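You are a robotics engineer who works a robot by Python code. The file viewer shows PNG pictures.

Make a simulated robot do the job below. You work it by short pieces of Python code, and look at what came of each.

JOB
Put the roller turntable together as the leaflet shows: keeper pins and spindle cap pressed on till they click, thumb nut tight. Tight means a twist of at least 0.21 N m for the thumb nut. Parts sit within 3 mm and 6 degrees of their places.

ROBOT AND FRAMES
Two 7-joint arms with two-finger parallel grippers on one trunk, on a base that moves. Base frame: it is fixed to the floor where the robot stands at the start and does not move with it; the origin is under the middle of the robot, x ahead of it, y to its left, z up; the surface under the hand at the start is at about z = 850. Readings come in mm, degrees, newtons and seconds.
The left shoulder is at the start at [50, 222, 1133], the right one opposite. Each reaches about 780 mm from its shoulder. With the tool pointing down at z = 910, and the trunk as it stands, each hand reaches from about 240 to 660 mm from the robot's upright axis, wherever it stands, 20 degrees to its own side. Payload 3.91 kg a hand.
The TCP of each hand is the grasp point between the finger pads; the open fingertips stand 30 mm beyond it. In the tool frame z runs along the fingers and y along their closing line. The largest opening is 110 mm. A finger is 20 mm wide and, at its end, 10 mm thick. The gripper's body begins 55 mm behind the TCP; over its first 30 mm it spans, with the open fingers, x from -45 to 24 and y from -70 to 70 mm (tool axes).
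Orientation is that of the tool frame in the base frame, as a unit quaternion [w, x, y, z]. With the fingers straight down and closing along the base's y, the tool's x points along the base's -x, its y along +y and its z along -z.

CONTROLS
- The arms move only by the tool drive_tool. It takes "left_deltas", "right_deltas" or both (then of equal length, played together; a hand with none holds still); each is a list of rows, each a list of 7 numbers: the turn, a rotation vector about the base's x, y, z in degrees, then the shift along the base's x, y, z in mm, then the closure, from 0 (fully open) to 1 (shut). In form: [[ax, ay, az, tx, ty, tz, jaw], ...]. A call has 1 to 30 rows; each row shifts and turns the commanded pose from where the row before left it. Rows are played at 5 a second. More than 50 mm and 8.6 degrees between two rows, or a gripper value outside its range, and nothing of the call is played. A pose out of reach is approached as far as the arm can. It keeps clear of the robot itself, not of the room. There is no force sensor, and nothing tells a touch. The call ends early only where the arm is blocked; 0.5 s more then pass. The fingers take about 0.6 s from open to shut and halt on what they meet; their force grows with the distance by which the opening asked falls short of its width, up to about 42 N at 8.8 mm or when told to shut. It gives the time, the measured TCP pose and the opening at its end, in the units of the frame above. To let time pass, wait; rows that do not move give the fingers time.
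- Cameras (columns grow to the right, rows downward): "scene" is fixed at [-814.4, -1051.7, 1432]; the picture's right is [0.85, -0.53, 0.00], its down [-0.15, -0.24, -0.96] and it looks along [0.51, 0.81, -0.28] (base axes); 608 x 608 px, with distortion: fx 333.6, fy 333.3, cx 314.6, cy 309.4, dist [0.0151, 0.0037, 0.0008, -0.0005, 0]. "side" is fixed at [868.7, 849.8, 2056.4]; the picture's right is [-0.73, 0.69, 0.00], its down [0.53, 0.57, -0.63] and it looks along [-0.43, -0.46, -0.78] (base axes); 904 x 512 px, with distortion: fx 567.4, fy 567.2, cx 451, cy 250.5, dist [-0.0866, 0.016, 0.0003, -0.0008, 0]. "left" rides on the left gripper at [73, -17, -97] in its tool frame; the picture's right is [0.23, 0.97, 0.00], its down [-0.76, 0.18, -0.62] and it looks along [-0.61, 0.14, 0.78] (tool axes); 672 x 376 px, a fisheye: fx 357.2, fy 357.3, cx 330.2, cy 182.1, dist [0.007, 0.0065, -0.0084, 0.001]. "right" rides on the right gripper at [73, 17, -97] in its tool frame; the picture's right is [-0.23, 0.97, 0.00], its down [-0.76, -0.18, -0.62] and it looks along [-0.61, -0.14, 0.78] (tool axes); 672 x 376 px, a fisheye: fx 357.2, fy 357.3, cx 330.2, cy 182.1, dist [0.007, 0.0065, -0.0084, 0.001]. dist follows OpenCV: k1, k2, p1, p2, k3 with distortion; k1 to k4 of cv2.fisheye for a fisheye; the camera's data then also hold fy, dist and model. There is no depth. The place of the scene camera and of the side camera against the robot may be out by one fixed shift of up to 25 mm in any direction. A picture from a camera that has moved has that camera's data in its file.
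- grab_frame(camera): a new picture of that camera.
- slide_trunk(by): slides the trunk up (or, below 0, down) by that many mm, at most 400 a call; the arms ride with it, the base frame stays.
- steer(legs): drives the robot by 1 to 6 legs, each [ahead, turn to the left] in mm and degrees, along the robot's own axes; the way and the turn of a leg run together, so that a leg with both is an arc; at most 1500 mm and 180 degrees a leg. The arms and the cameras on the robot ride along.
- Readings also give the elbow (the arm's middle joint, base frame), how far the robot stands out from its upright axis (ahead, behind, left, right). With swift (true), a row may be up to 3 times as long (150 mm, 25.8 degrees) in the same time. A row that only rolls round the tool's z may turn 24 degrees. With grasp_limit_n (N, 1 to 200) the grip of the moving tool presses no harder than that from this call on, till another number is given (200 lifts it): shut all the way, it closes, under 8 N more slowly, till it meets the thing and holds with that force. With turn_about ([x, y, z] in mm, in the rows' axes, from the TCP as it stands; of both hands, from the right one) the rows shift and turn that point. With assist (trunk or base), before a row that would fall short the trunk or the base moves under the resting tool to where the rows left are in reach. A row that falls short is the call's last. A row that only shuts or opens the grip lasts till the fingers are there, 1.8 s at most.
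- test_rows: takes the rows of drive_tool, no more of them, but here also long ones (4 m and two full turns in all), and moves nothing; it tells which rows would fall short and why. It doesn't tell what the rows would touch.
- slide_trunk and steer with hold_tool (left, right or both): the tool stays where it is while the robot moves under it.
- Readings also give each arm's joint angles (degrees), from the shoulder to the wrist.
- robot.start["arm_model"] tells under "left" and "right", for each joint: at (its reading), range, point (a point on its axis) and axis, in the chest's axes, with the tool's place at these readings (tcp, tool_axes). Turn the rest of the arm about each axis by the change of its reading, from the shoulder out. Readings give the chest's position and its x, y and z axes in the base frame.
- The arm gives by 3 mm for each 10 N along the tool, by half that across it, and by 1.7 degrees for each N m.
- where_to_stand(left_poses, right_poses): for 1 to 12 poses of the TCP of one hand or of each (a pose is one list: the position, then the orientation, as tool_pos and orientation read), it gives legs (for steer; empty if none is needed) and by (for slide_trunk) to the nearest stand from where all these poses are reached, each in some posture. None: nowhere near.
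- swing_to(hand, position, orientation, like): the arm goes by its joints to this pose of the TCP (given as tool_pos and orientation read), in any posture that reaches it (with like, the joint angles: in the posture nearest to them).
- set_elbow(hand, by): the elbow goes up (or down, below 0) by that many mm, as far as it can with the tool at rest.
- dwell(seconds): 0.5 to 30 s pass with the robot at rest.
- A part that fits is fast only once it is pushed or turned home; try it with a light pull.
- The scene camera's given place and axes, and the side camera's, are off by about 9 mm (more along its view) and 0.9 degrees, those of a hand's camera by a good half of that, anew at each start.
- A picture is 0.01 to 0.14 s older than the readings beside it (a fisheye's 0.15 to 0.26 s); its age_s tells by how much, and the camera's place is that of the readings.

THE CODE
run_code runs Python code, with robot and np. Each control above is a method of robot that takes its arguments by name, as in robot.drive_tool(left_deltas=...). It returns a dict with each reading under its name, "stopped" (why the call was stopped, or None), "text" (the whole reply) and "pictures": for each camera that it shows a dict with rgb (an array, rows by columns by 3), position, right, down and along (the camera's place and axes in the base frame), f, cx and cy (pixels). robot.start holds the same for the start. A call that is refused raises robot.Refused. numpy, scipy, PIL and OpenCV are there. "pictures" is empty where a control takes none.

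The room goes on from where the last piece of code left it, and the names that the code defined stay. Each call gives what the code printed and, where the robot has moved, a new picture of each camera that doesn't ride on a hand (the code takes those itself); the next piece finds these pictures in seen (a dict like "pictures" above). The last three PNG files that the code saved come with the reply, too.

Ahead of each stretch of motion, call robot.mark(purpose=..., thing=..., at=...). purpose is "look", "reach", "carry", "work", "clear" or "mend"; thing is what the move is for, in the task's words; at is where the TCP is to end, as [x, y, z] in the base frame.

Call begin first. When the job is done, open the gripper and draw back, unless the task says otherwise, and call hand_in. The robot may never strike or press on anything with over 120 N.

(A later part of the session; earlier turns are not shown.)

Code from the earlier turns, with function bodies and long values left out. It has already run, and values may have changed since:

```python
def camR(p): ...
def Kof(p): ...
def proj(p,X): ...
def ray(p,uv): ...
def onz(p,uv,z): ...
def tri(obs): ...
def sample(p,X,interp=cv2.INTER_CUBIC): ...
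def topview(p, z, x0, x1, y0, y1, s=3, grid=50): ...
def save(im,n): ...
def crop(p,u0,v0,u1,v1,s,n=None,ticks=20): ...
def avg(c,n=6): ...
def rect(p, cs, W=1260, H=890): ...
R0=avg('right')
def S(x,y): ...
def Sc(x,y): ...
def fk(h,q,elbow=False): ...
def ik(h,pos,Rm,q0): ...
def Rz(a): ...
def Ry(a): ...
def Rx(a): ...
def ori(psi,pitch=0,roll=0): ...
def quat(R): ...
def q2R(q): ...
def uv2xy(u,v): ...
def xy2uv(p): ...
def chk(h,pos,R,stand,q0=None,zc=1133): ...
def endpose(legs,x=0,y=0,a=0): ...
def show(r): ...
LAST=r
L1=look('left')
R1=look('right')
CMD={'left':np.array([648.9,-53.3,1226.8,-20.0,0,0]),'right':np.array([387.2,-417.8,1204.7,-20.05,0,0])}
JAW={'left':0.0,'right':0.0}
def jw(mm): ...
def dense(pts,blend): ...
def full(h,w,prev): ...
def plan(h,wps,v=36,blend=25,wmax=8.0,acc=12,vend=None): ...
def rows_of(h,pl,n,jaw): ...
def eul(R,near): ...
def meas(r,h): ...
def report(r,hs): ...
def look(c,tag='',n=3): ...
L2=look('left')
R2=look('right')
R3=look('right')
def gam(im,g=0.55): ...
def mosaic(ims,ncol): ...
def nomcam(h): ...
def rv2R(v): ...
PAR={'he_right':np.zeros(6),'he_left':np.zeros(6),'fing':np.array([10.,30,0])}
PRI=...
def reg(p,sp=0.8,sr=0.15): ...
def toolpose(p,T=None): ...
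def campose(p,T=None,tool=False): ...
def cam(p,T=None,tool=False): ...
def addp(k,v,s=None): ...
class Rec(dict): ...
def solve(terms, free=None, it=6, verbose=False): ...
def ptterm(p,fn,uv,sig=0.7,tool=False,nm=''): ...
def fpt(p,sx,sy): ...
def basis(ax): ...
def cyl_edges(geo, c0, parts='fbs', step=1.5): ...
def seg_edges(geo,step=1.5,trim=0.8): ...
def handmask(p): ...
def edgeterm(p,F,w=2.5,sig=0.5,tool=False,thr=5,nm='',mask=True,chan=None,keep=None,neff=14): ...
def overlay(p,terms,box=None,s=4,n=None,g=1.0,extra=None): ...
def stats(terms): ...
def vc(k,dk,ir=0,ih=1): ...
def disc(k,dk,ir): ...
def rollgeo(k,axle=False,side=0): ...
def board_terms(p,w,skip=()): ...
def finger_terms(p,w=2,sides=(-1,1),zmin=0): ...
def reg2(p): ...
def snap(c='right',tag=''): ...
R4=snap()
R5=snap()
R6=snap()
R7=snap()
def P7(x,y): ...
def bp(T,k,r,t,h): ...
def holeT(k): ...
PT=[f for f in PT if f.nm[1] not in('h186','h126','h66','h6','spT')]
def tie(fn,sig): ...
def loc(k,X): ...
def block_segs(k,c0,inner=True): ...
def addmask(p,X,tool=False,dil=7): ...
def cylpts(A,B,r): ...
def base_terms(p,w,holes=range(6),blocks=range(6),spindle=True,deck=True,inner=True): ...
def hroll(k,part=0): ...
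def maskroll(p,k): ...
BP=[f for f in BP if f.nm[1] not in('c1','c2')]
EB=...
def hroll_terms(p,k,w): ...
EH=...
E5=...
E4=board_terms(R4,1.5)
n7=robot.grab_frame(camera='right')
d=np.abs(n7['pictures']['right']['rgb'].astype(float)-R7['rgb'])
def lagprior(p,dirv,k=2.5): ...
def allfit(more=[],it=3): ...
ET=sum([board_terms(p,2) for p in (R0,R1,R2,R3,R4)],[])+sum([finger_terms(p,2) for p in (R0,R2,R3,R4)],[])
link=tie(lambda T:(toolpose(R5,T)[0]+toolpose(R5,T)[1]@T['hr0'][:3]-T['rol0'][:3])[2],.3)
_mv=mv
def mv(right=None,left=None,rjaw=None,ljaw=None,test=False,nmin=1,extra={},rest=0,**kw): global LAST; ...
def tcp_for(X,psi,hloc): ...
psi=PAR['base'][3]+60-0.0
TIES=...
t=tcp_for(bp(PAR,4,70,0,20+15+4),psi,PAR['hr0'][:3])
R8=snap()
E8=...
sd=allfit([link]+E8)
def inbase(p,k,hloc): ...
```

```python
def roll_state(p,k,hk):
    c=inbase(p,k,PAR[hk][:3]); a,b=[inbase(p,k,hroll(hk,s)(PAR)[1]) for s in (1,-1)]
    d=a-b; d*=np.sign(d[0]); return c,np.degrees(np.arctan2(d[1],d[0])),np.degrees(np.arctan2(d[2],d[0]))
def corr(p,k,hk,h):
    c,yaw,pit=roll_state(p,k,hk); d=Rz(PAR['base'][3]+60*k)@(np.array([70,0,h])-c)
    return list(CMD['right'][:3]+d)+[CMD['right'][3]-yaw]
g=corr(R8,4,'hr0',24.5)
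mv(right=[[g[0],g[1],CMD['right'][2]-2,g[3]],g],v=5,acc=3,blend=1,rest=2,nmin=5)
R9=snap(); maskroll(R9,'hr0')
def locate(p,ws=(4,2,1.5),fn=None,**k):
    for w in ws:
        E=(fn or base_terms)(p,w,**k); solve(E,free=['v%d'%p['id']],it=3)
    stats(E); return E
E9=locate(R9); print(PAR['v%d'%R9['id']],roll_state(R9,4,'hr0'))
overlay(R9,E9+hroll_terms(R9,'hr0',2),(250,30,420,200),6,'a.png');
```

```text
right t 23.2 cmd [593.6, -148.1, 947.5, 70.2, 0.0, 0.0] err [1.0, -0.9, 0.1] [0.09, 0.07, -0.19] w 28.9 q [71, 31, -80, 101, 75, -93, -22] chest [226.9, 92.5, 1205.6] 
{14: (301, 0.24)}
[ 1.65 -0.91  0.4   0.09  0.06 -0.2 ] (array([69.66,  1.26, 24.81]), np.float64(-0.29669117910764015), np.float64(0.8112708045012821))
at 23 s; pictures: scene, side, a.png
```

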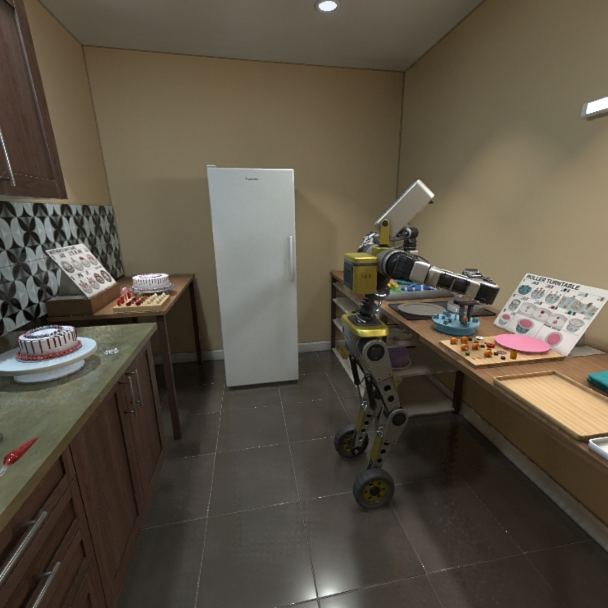

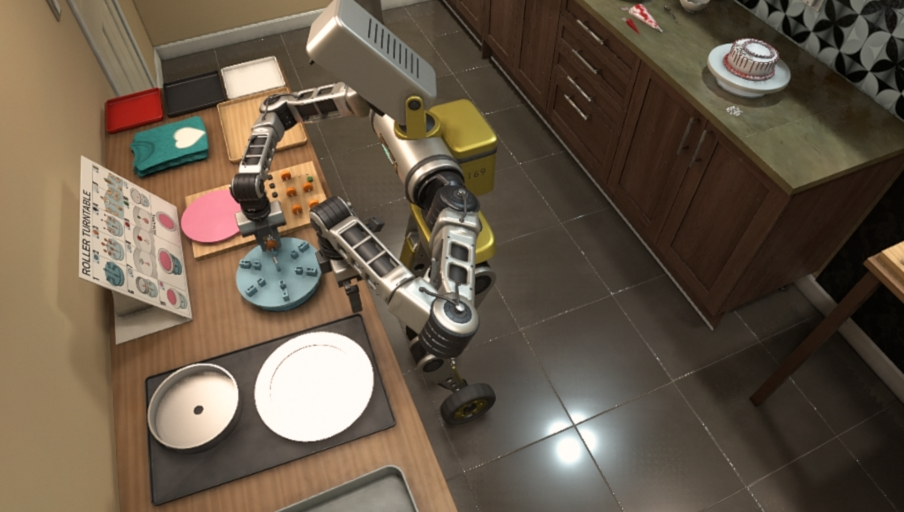

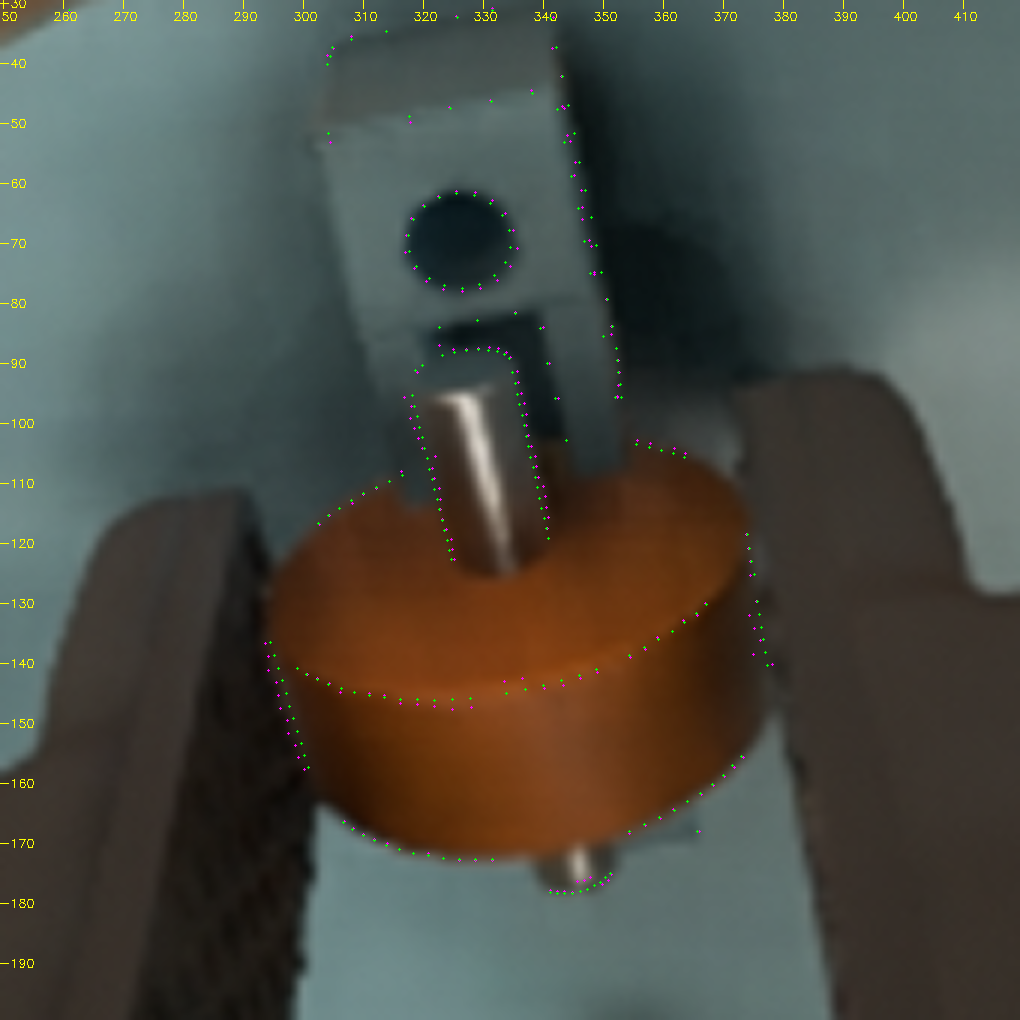

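```python
g=corr(R9,4,'hr0',23.5)
mv(right=[g],rest=2,nmin=1)
R10=snap(); maskroll(R10,'hr0'); E10=locate(R10); st=roll_state(R10,4,'hr0'); print(PAR['v%d'%R10['id']],st)
overlay(R10,[],(250,30,420,200),6,'a.png');
```

```text
right t 23.9 cmd [592.3, -148.0, 946.2, 70.5, 0.0, 0.0] err [0.1, -0.4, -0.0] [0.07, -0.09, 0.09] w 28.9 q [71, 31, -80, 101, 74, -92, -22] chest [226.9, 92.5, 1205.6] 
{15: (290, 0.24)}
[ 1.34 -1.12 -0.34  0.1   0.04  0.01] (array([70.31, -0.22, 22.76]), np.float64(0.2085882203937212), np.float64(0.7972882380286241))
at 24 s; pictures: scene, side, a.png
```

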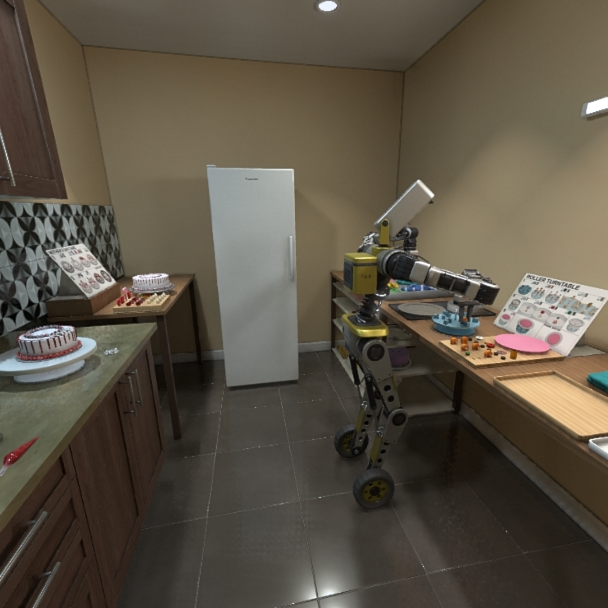

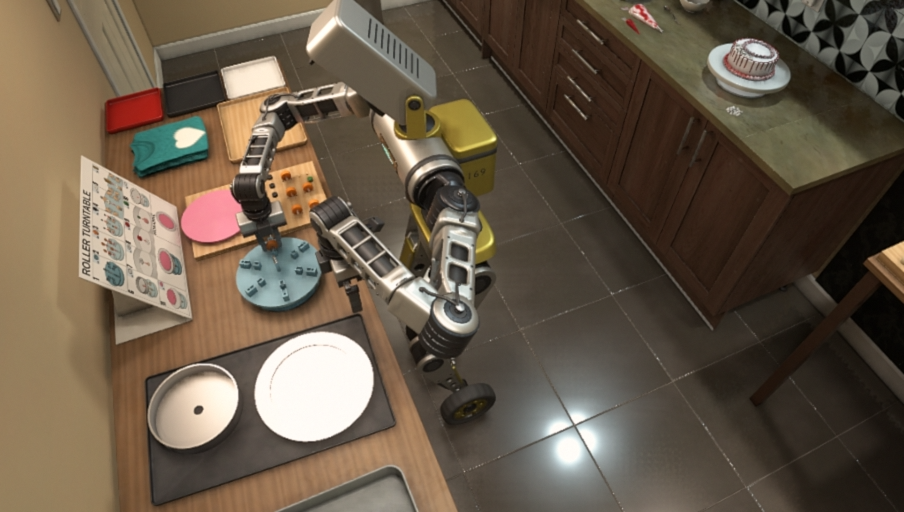

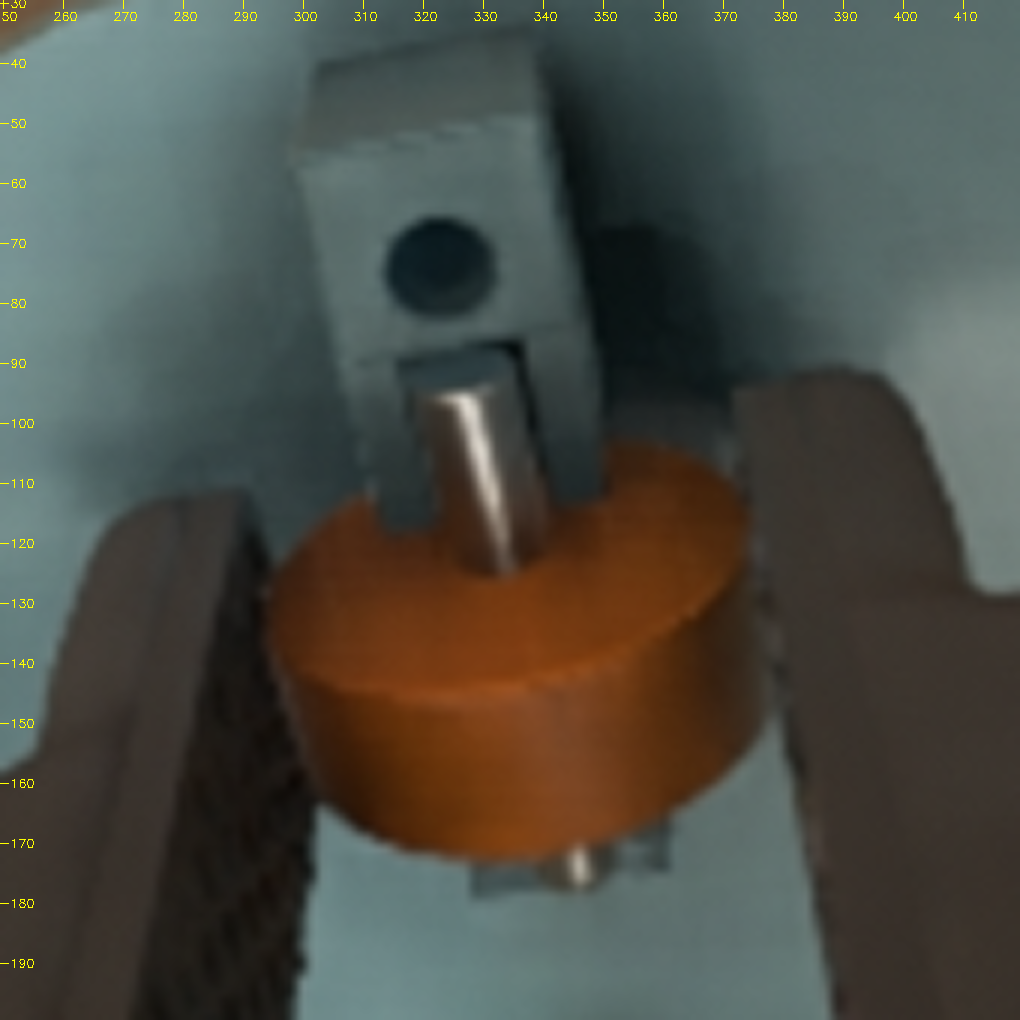

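```python
g=corr(R10,4,'hr0',16.5)
mv(right=[g[:3]],v=3,acc=3,rest=2)
R11=snap(); maskroll(R11,'hr0'); E11=locate(R11); st=roll_state(R11,4,'hr0'); print(PAR['v%d'%R11['id']],st)
overlay(R11,hroll_terms(R11,'hr0',2),(250,30,420,200),6,'a.png');
```

```text
right t 25.2 cmd [592.6, -147.8, 940.0, 70.5, 0.0, 0.0] err [-0.1, 0.6, 1.2] [0.13, -0.19, -0.07] w 28.9 q [71, 31, -80, 101, 74, -92, -22] chest [227.0, 92.4, 1205.6] 
{16: (294, 0.23)}
[ 1.3  -0.66  0.45  0.01 -0.09 -0.1 ] (array([69.6 , -0.14, 17.29]), np.float64(0.09712975411492779), np.float64(0.8376501977631969))
at 25 s; pictures: scene, side, a.png
```

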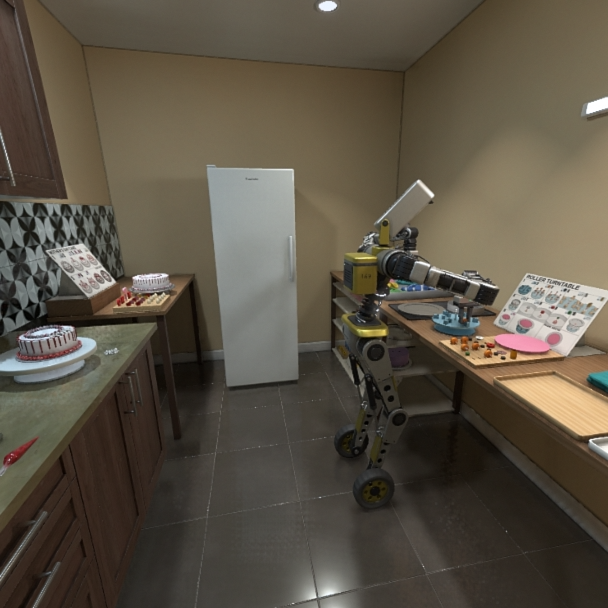

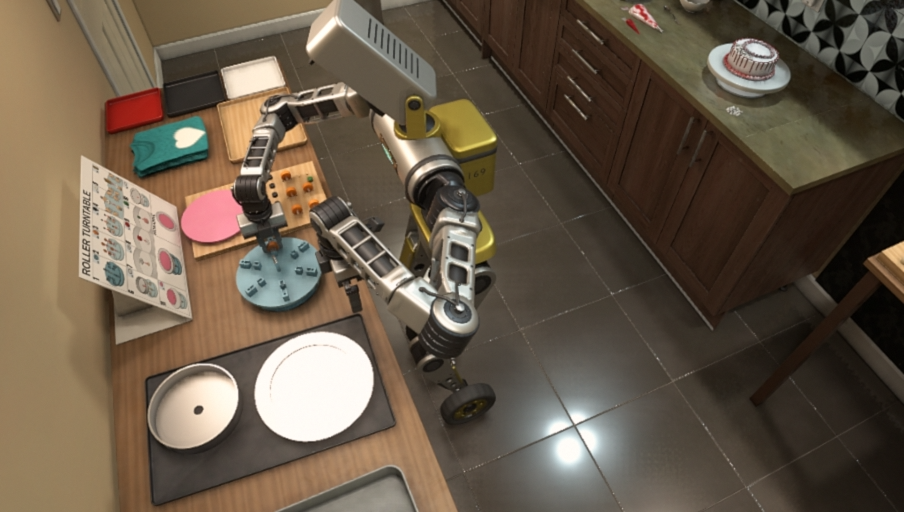

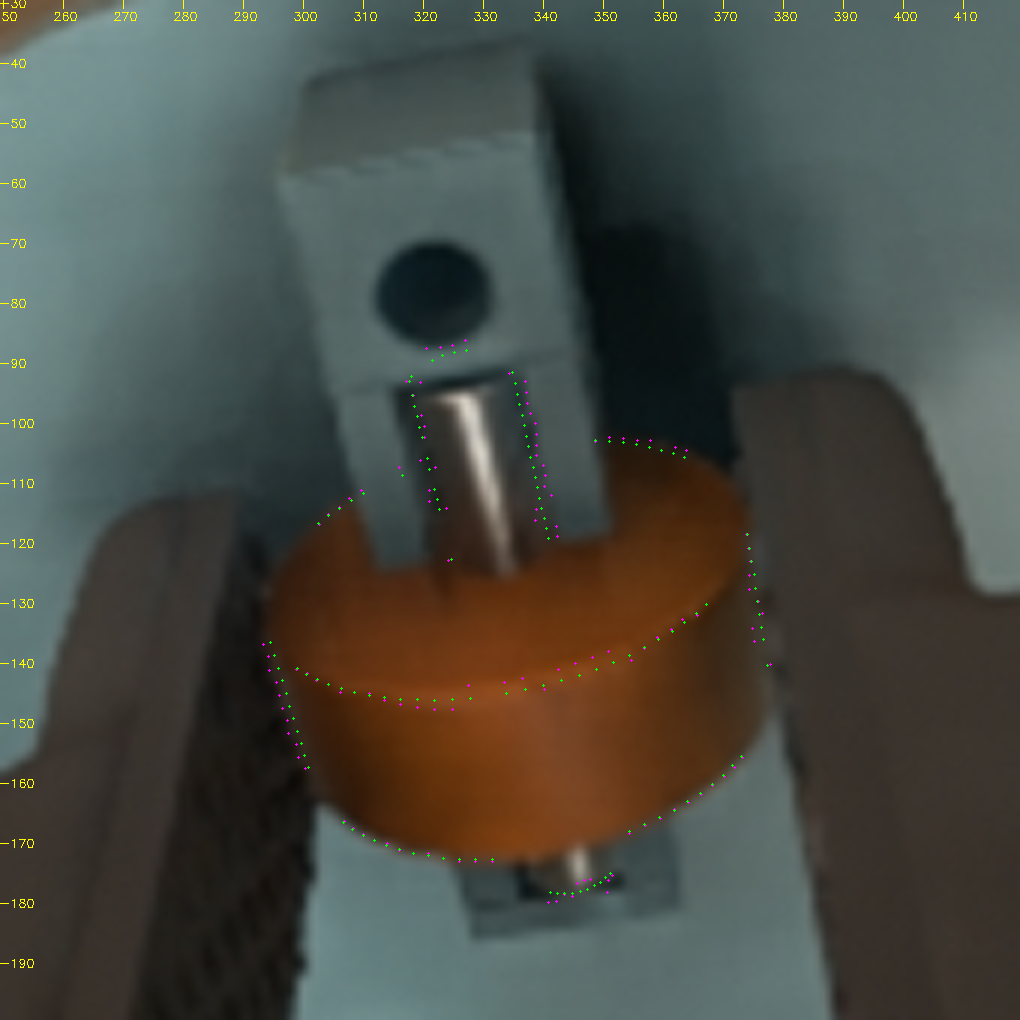

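```python
robot.mark(purpose='clear',thing='first roller',at=[592.6,-147.8,985])
mv(rjaw=jw(40))
R12=snap(); overlay(R12,[],(250,30,420,200),6,'a.png')
GONE=['rol0']
def pick_roller(i,name,via=None):
    c=PAR['rol%d'%i][:3]; cur=CMD['right']
    robot.mark(purpose='reach',thing=name,at=[c[0],c[1],906.3])
    mv(right=[[cur[0],cur[1],1005 if via is None else via],[c[0],c[1],975,69.3],[c[0],c[1],906.3]],rjaw=jw(40),blend=35,vend=7)
    mv(rjaw=1.0,extra=dict(grasp_limit_n=25)); GONE.append('rol%d'%i)
    assert 27<LAST['right_grip_width']<31
    p=snap(); return p
Rg=pick_roller(1,'second roller')
crop(Rg,150,30,520,280,4,'b.png');
```

```text
right t 25.8 cmd [592.6, -147.8, 940.0, 70.5, 0.0, 0.0] err [-1.8, 0.6, -1.2] [-0.03, -0.16, -0.07] w 39.6 q [70, 31, -80, 101, 73, -92, -22] chest [226.9, 92.5, 1205.6] 
right t 29.3 cmd [408.5, -388.1, 906.3, 69.3, 0.0, 0.0] err [-2.3, 1.6, 0.3] [0.03, 0.16, 0.08] w 39.6 q [57, 84, -77, 115, 78, -73, -57] chest [226.7, 92.9, 1207.3] 
right t 30.1 cmd [408.5, -388.1, 906.3, 69.3, 0.0, 0.0] err [-1.3, 2.1, 1.3] [-0.16, 0.03, 0.18] w 28.7 q [57, 84, -77, 115, 78, -72, -57] chest [226.6, 93.0, 1207.4]
at 30 s; pictures: scene, side, a.png, b.png
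```

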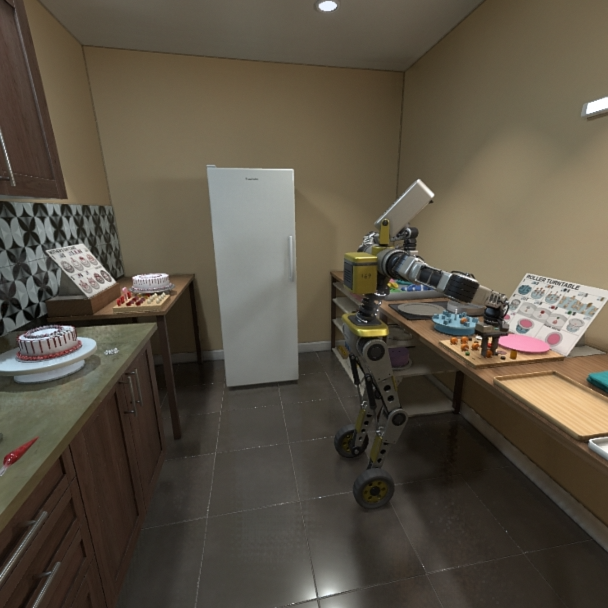

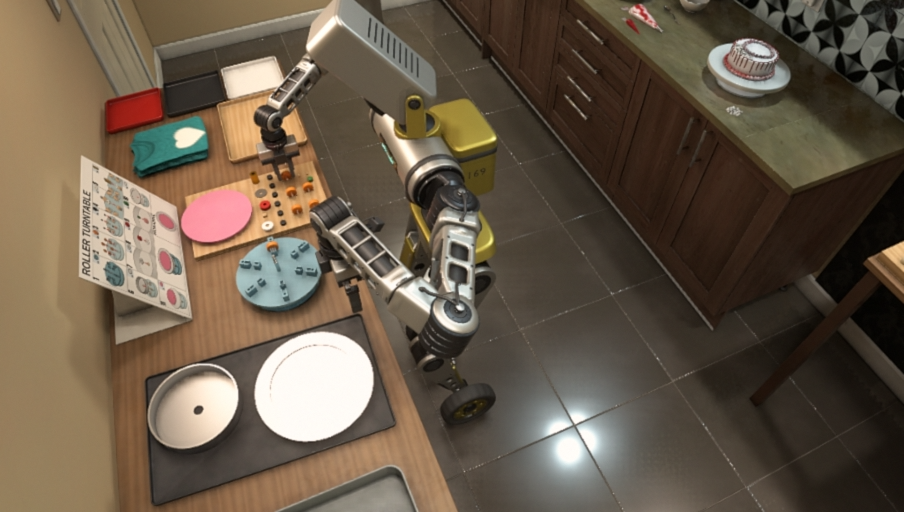

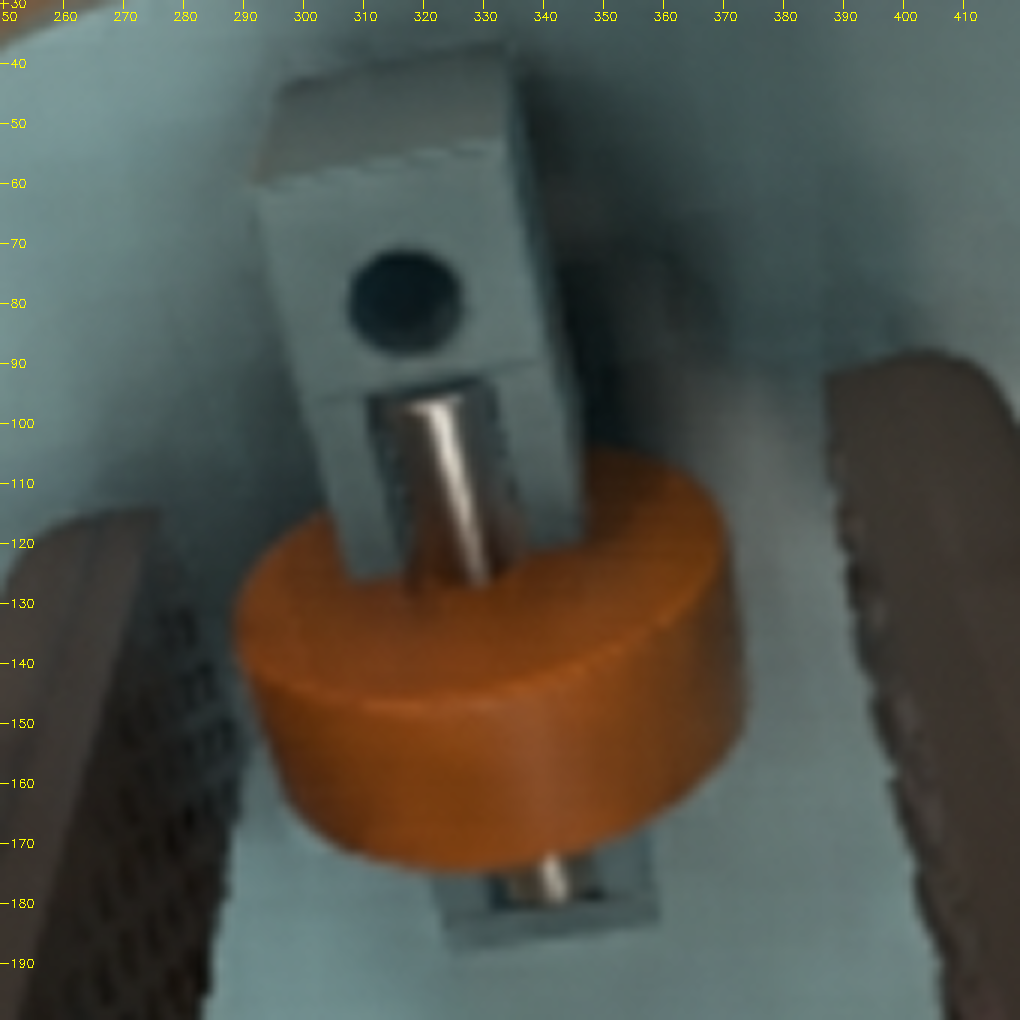

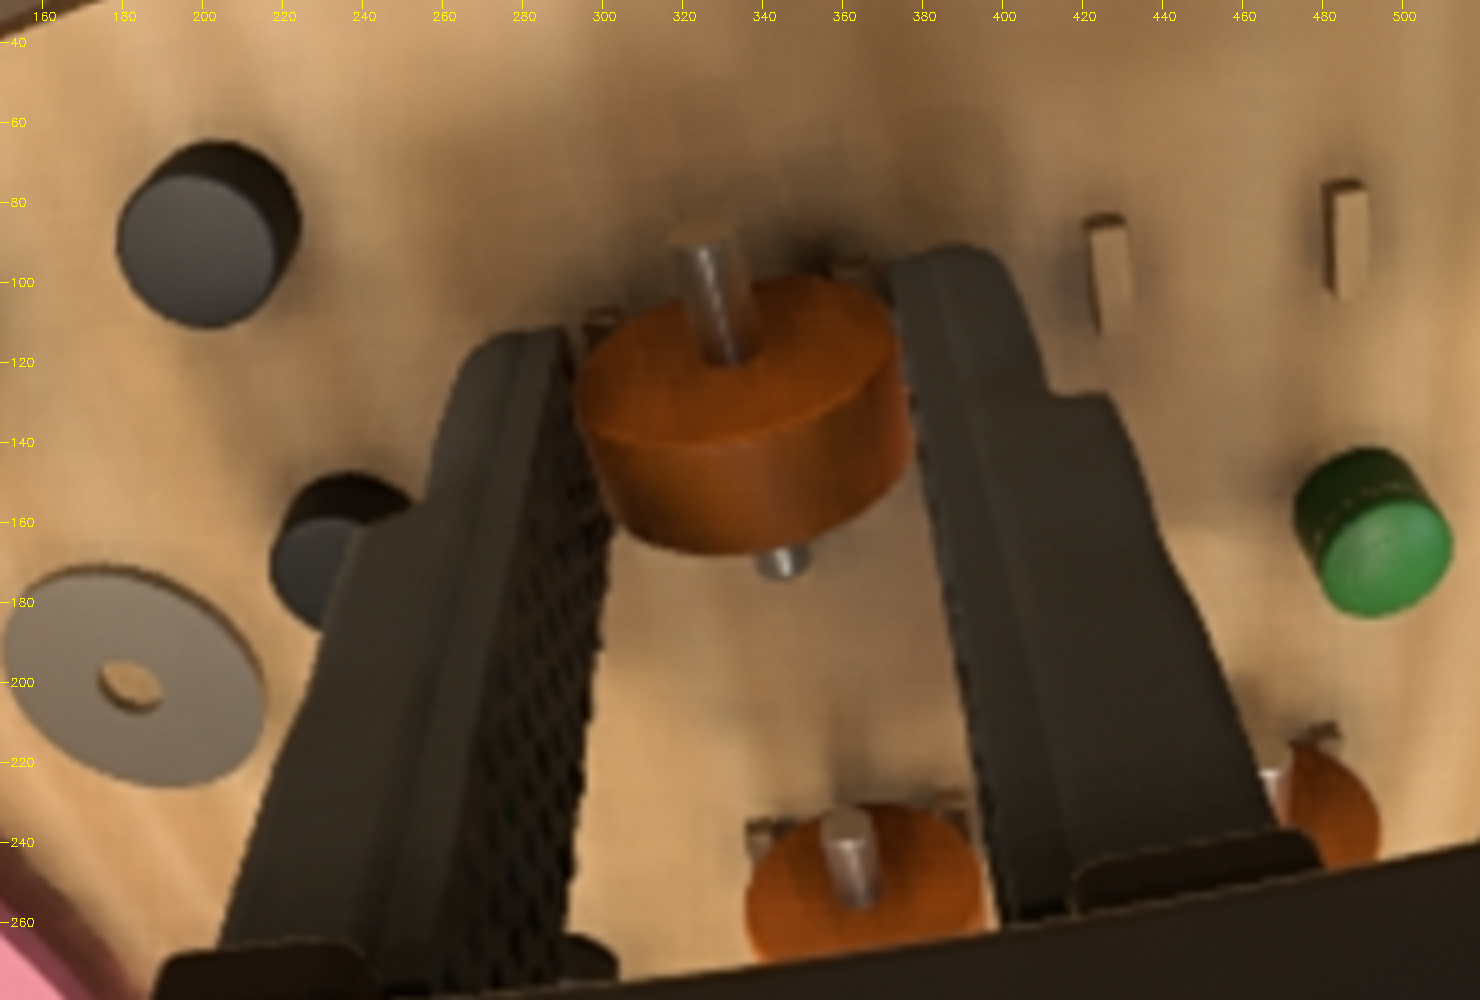

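```python
PRI['rolD']=(PAR['rolD'].copy(),np.ones(4)*.05)
PLACED={4}
def mask_placed(p):
    for k in PLACED:
        a,b_=bp(PAR,k,64,0,17),bp(PAR,k,76,0,17); addmask(p,cylpts(a,b_,15),dil=5)
    addmask(p,cylpts(bp(PAR,0,0,0,32),bp(PAR,0,0,0,62),5),dil=3)
def fit_held_roller(pg,i):
    hk='hr%d'%i; addp(hk,[0,0,23,0,0],[3,.4,3,1.5,1.5]); maskroll(pg,hk)
    locate(pg,(5,3,1.5),board_terms,skip=GONE)
    t,R=toolpose(pg); h=R.T@(PAR['rol%d'%i][:3]-t); print('from board',h)
    addp(hk,[h[0],0,h[2],.5,.7],[1.5,.4,.5,1.5,1.5])
    for w in (4,2.5,1.5): solve(hroll_terms(pg,hk,w),free=[hk],it=3)
    print(hk,PAR[hk]); return hk
def rsnap(k,hk,refit=False,ws=(5,3,1.5)):
    p=snap(); PRI['v%d'%p['id']][1][:3]=1.5
    if refit:
        for w in (3,1.5): E=hroll_terms(p,hk,w); solve(E,free=[hk],it=3)
        print(hk,PAR[hk])
    maskroll(p,hk); mask_placed(p); p['E']=locate(p,ws); st=roll_state(p,k,hk)
    print('  state',st[0],'yaw %.2f pitch %.2f'%st[1:],'pose err',PAR['v%d'%p['id']]); return p,st
def carry_roller(k,psi,hk,name,via=[]):
    psi=PAR['base'][3]+psi-9+PAR[hk][4]; t=tcp_for(bp(PAR,k,70,0,40),psi,PAR[hk][:3]); cur=CMD['right']
    robot.mark(purpose='carry',thing=name,at=[t[0],t[1],t[2]-23])
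    w=[[cur[0],cur[1],1000]]+via+[[t[0],t[1],1025,psi],list(t)]
    assert 'every row' in mv(right=w,test=True,blend=40)
    mv(right=w,blend=40,vend=7,rest=2)
    return rsnap(k,hk,True)
hk=fit_held_roller(Rg,1)
p,st=carry_roller(1,69,hk,'second roller')
overlay(p,p['E']+hroll_terms(p,hk,1.5),(130,0,560,280),3.5,'a.png');
```

```text
{18: (332, 0.14)}
from board [ 0.27 -0.57 24.58]
hr1 [ 0.75  0.02 23.52  0.96  0.54]
19 rows: every row is in reach
right t 34.6 cmd [644.7, -17.1, 963.9, 69.5, 0.0, 0.0] err [-2.8, 0.4, 0.1] [-0.09, -0.07, 0.02] w 28.7 q [75, 6, -82, 83, 74, -94, -13] chest [226.8, 92.4, 1210.5] 
hr1 [ 0.68 -0.03 23.61  0.92  0.8 ]
{19: (219, 0.36)}
  state [68.8   1.12 40.19] yaw -0.33 pitch -0.98 pose err [-1.52 -0.75  0.28 -0.04  0.08 -0.08]
at 35 s; pictures: scene, side, a.png
```

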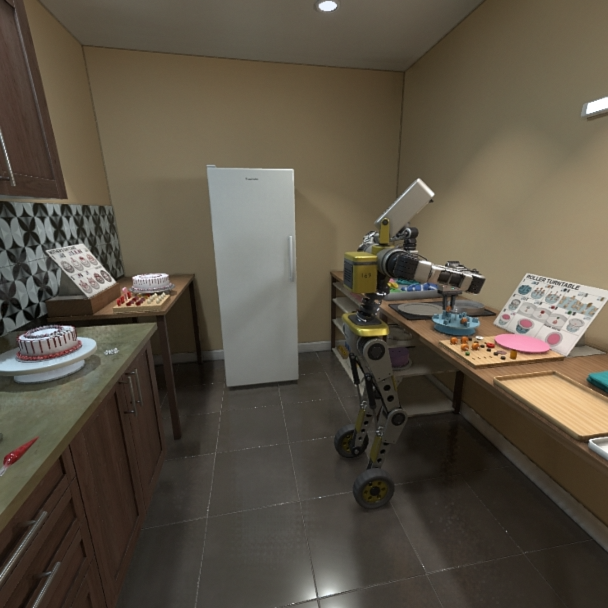

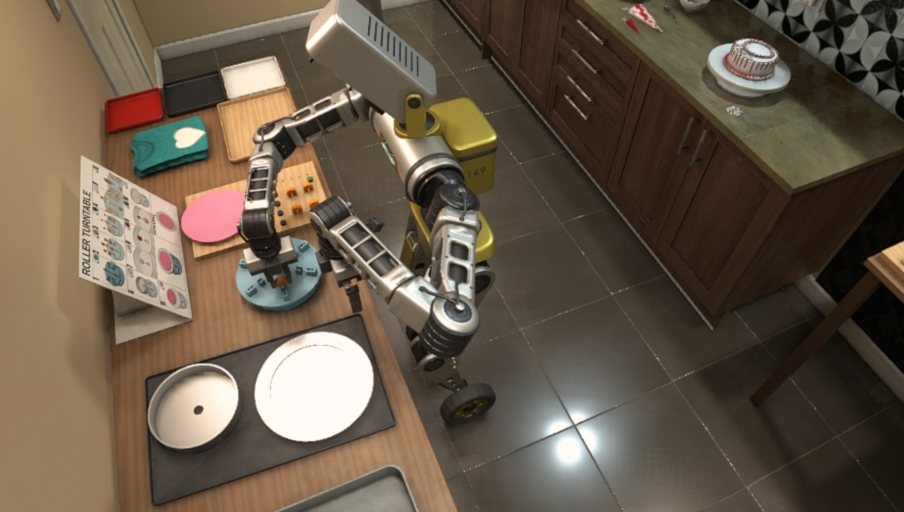

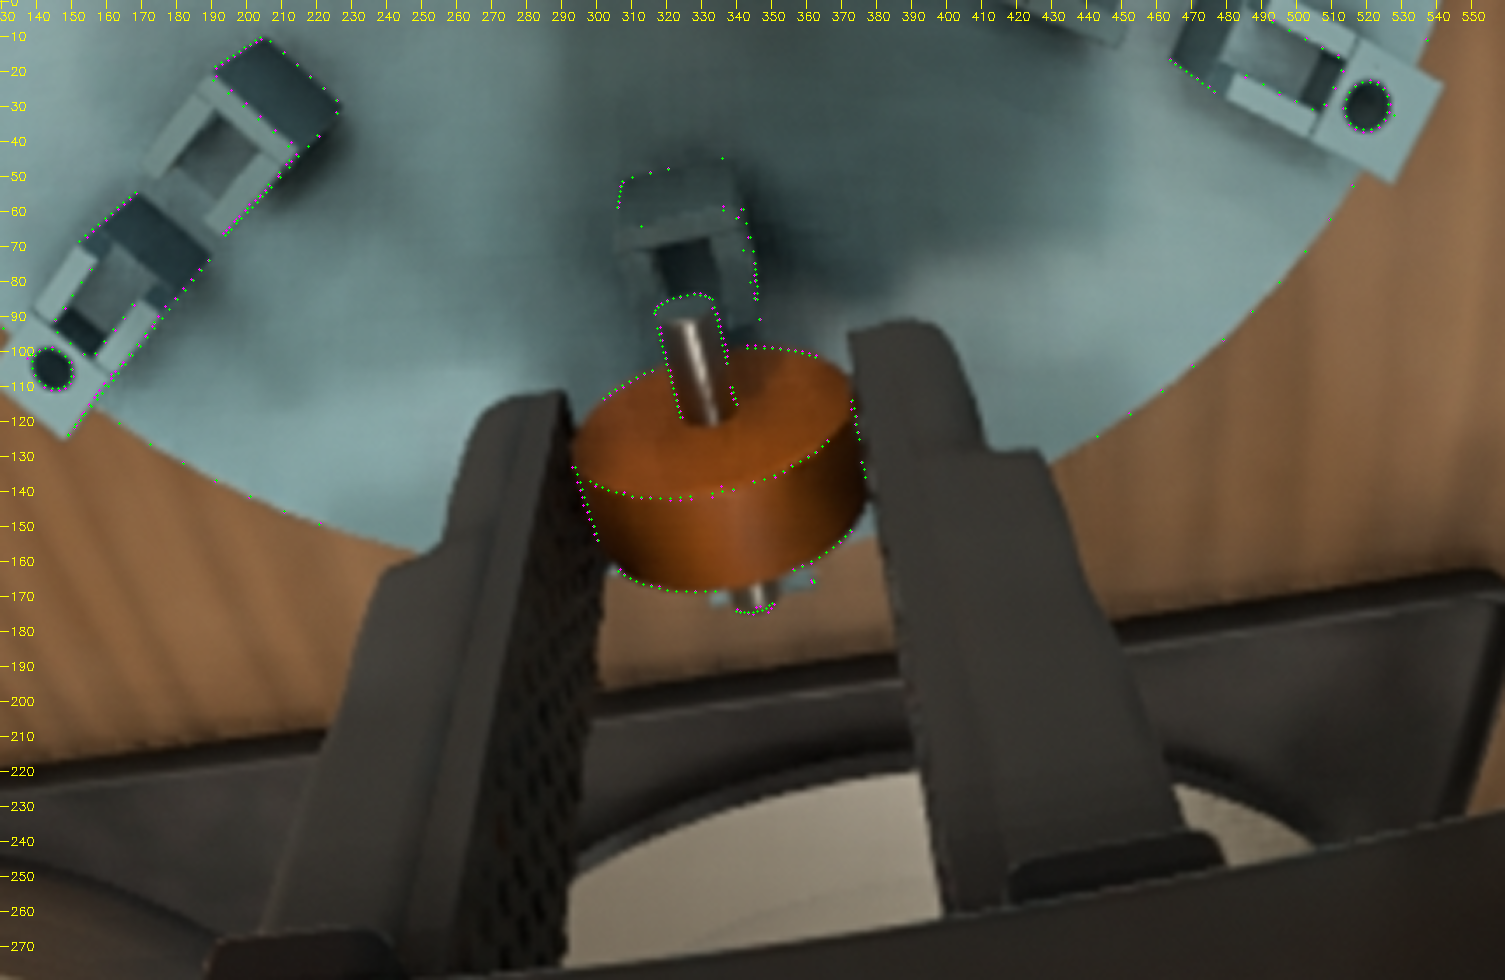

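```python
_bs=block_segs
def block_segs(k,c0,inner=True):
    g0=_bs(k,c0,inner)
    def geo(T):
        ro0,ro1,ri0,ri1,wb,ws,rs,ris=T['blk']; H=T['bD'][2]; b=T['base']
        S_=np.array([[(ris,-ws,H),(ris,ws,H)],[(ris,ws,H),(ri1,ws,H)],[(ris,-ws,H),(ri1,-ws,H)]])
        return np.concatenate([g0(T),S_@Rz(b[3]+60*k).T+b[:3]]) if inner else g0(T)
    return geo
PAR['blk'][7]=51.5; PRI['blk'][0][7]=51.5; PRI['blk'][1][7]=.3
p['E']=base_terms(p,1.5); E8=base_terms(R8,1.5)
sd=solve(EB+E8+E10+p['E']+TIES[-2:-1],free=['bD','blk','v%d'%p['id'],'v13','v15','v12','v11'],it=3); print(PAR['bD'],PAR['blk']); stats(p['E']); print(roll_state(p,1,hk))
def seat_roller(p,k,hk,release=True):
    g=corr(p,k,hk,24.2)
    mv(right=[[g[0],g[1],CMD['right'][2]-2,g[3]],g],v=6,acc=4,blend=1,rest=2,nmin=4)
    p,st=rsnap(k,hk)
    for i in range(2):
        c=st[0]
        if abs(c[0]-70)<.5 and abs(c[1])<.6 and abs(st[1])<.7: break
        g=corr(p,k,hk,max(min(c[2],23.7),23.3)); mv(right=[g],rest=2); p,st=rsnap(k,hk)
    im1=overlay(p,[],(260,40,410,200),4.5)
    g=corr(p,k,hk,16.7); c=CMD['right']
    mv(right=[[g[0],g[1],c[2]-1],g[:3]],v=3,acc=3,blend=.5,rest=2)
    p,st=rsnap(k,hk,True)
    save(mosaic([im1,overlay(p,[],(260,40,410,200),4.5)],2),'a.png')
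    return p,st
p,st=seat_roller(p,1,hk)
```

```text
[ 93.59   2.99  20.19 110.07] [ 76.87 101.53  48.64  63.07   6.94   3.53  88.6   51.38]
{19: (239, 0.27)}
(array([68.77,  1.1 , 40.21]), np.float64(-0.32748232322691856), np.float64(-0.9796386518117827))
right t 36.1 cmd [646.2, -16.3, 947.9, 69.8, 0.0, 0.0] err [-0.3, -0.8, -0.1] [-0.09, -0.07, -0.31] w 28.7 q [73, 5, -83, 81, 73, -92, -14] chest [226.7, 92.4, 1210.5] 
{20: (259, 0.25)}
  state [70.41 -2.43 24.11] yaw -0.29 pitch -0.97 pose err [ 0.93 -1.28  0.22 -0.01  0.11 -0.36]
right t 36.8 cmd [643.8, -15.8, 947.5, 70.1, 0.0, 0.0] err [-0.1, 0.2, -0.4] [0.09, 0.07, -0.19] w 28.7 q [73, 5, -83, 82, 73, -92, -15] chest [226.8, 92.4, 1210.5] 
{21: (258, 0.24)}
  state [69.84  0.12 22.72] yaw 0.23 pitch -0.95 pose err [ 0.74 -1.39 -0.76 -0.    0.08 -0.12]
right t 37.9 cmd [643.9, -15.7, 941.4, 70.1, 0.0, 0.0] err [-0.5, -0.2, -0.7] [0.03, 0.16, -0.19] w 28.7 q [73, 5, -83, 81, 72, -92, -15] chest [226.5, 92.2, 1210.5] 
hr1 [ 0.53 -0.19 23.84  1.15  1.5 ]
{22: (269, 0.22)}
  state [70.37 -0.56 17.46] yaw -0.55 pitch -1.23 pose err [ 1.2  -1.31  0.23 -0.05  0.11 -0.2 ]
at 38 s; pictures: scene, side, a.png
```

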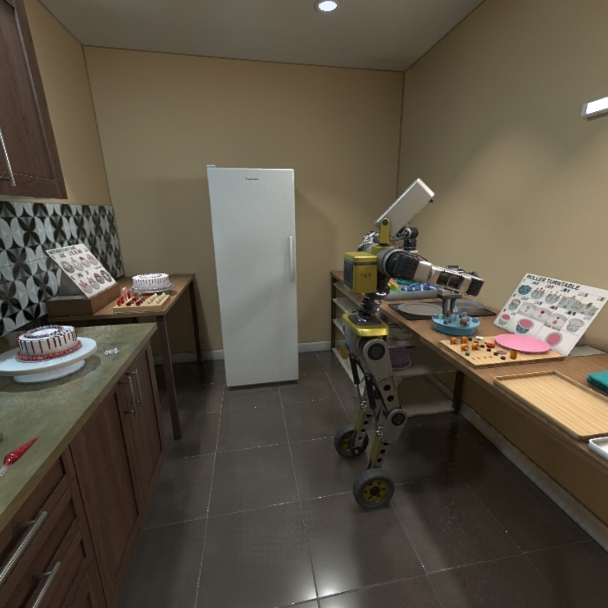

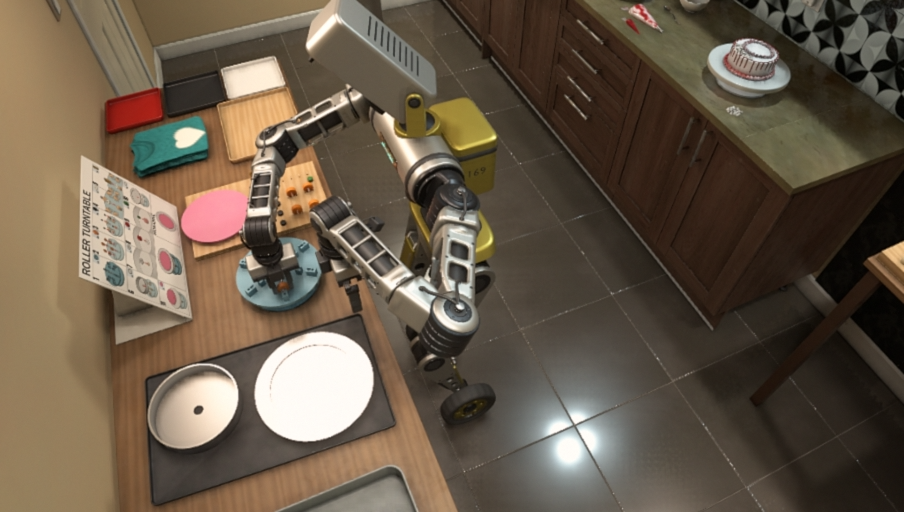

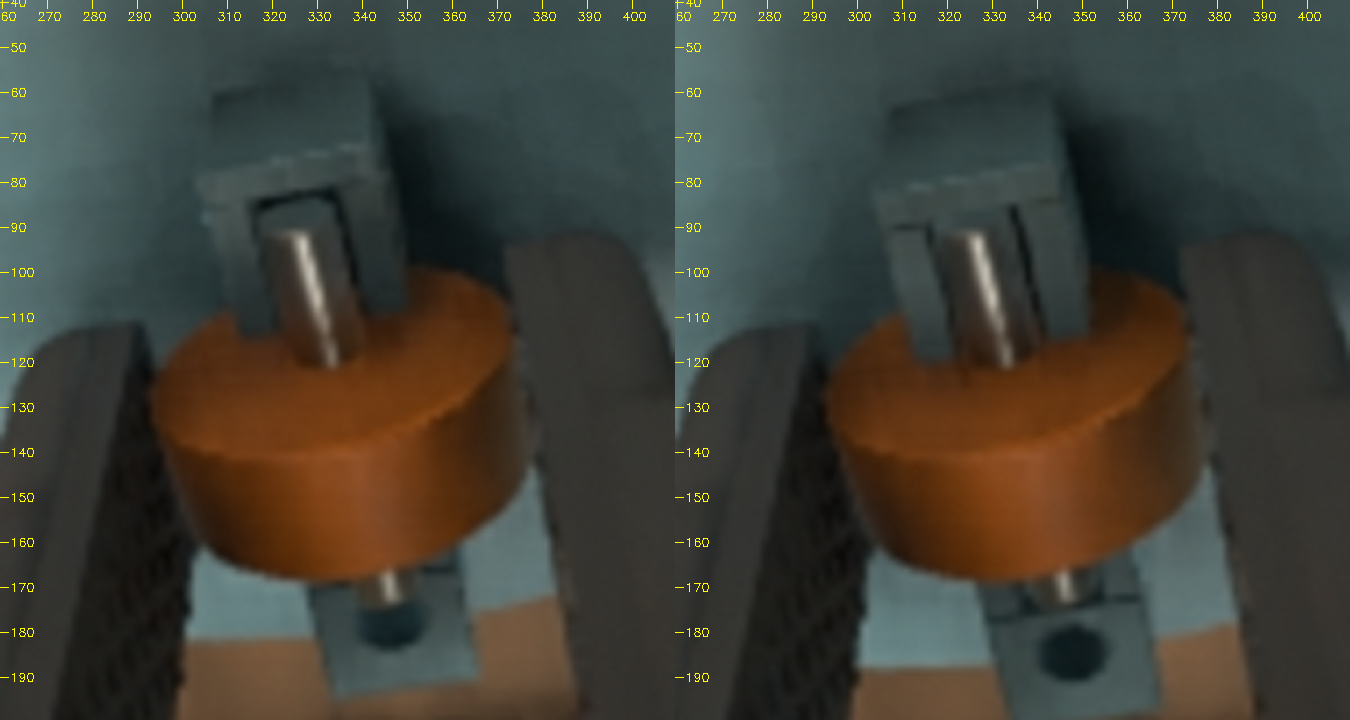

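```python
def release_roller(k,name):
    c=CMD['right']; robot.mark(purpose='clear',thing=name,at=[c[0],c[1],1005]); mv(rjaw=jw(40)); PLACED.add(k)
    p=snap(); return overlay(p,[],(260,40,410,200),4.5)
BIAS=np.array([1.0,-1.1,0])
def carry_roller(k,psi,hk,name,via=[]):
    psi=PAR['base'][3]+psi-9+PAR[hk][4]+.3; t=tcp_for(bp(PAR,k,70,0,40),psi,PAR[hk][:3])-BIAS*.7; cur=CMD['right']
    robot.mark(purpose='carry',thing=name,at=[t[0],t[1],t[2]-23])
    w=[[cur[0],cur[1],1000]]+via+[[t[0],t[1],1030,psi],list(t)]
    assert 'every row' in mv(right=w,test=True,blend=40)
    mv(right=w,blend=40,vend=6,rest=3)
    return rsnap(k,hk,True)
im=release_roller(1,'second roller')
Rg=pick_roller(2,'third roller',via=1020)
hk=fit_held_roller(Rg,2)
p,st=carry_roller(0,9,hk,'third roller')
save(im,'b.png'); overlay(p,p['E']+hroll_terms(p,hk,1.5),(130,0,560,280),3.5,'a.png');
```

```text
right t 38.5 cmd [643.9, -15.7, 941.4, 70.1, 0.0, 0.0] err [1.4, 0.6, -0.1] [0.03, 0.16, -0.19] w 39.8 q [73, 5, -83, 81, 72, -92, -15] chest [226.8, 92.4, 1210.5] 
right t 42.6 cmd [387.9, -300.0, 906.3, 69.3, 0.0, 0.0] err [0.4, 1.4, -0.4] [0.07, -0.09, 0.08] w 39.8 q [54, 83, -79, 131, 70, -74, -38] chest [225.8, 92.2, 1207.1] 
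right t 43.3 cmd [387.9, -300.0, 906.3, 69.3, 0.0, 0.0] err [0.5, 1.2, -0.6] [0.07, -0.09, 0.08] w 28.4 q [54, 83, -79, 131, 69, -74, -38] chest [225.8, 92.2, 1207.1] 
{24: (462, 0.17)}
from board [ 0.66  0.6  23.6 ]
hr2 [ 1.54  0.13 22.43  1.04  0.4 ]
18 rows: every row is in reach
right t 48.1 cmd [689.3, -71.3, 962.8, 9.6, 0.0, 0.0] err [0.6, 1.1, 0.1] [0.24, -0.09, -0.1] w 28.4 q [75, 7, -79, 71, 73, -93, 32] chest [227.7, 92.9, 1211.1] 
hr2 [ 1.24 -0.01 22.99  0.27  0.71]
{25: (229, 0.29)}
  state [70.73  1.16 40.92] yaw -0.09 pitch -0.22 pose err [ 0.91  0.49  1.48  0.19 -0.03 -0.08]
at 48 s; pictures: scene, side, b.png, a.png
```

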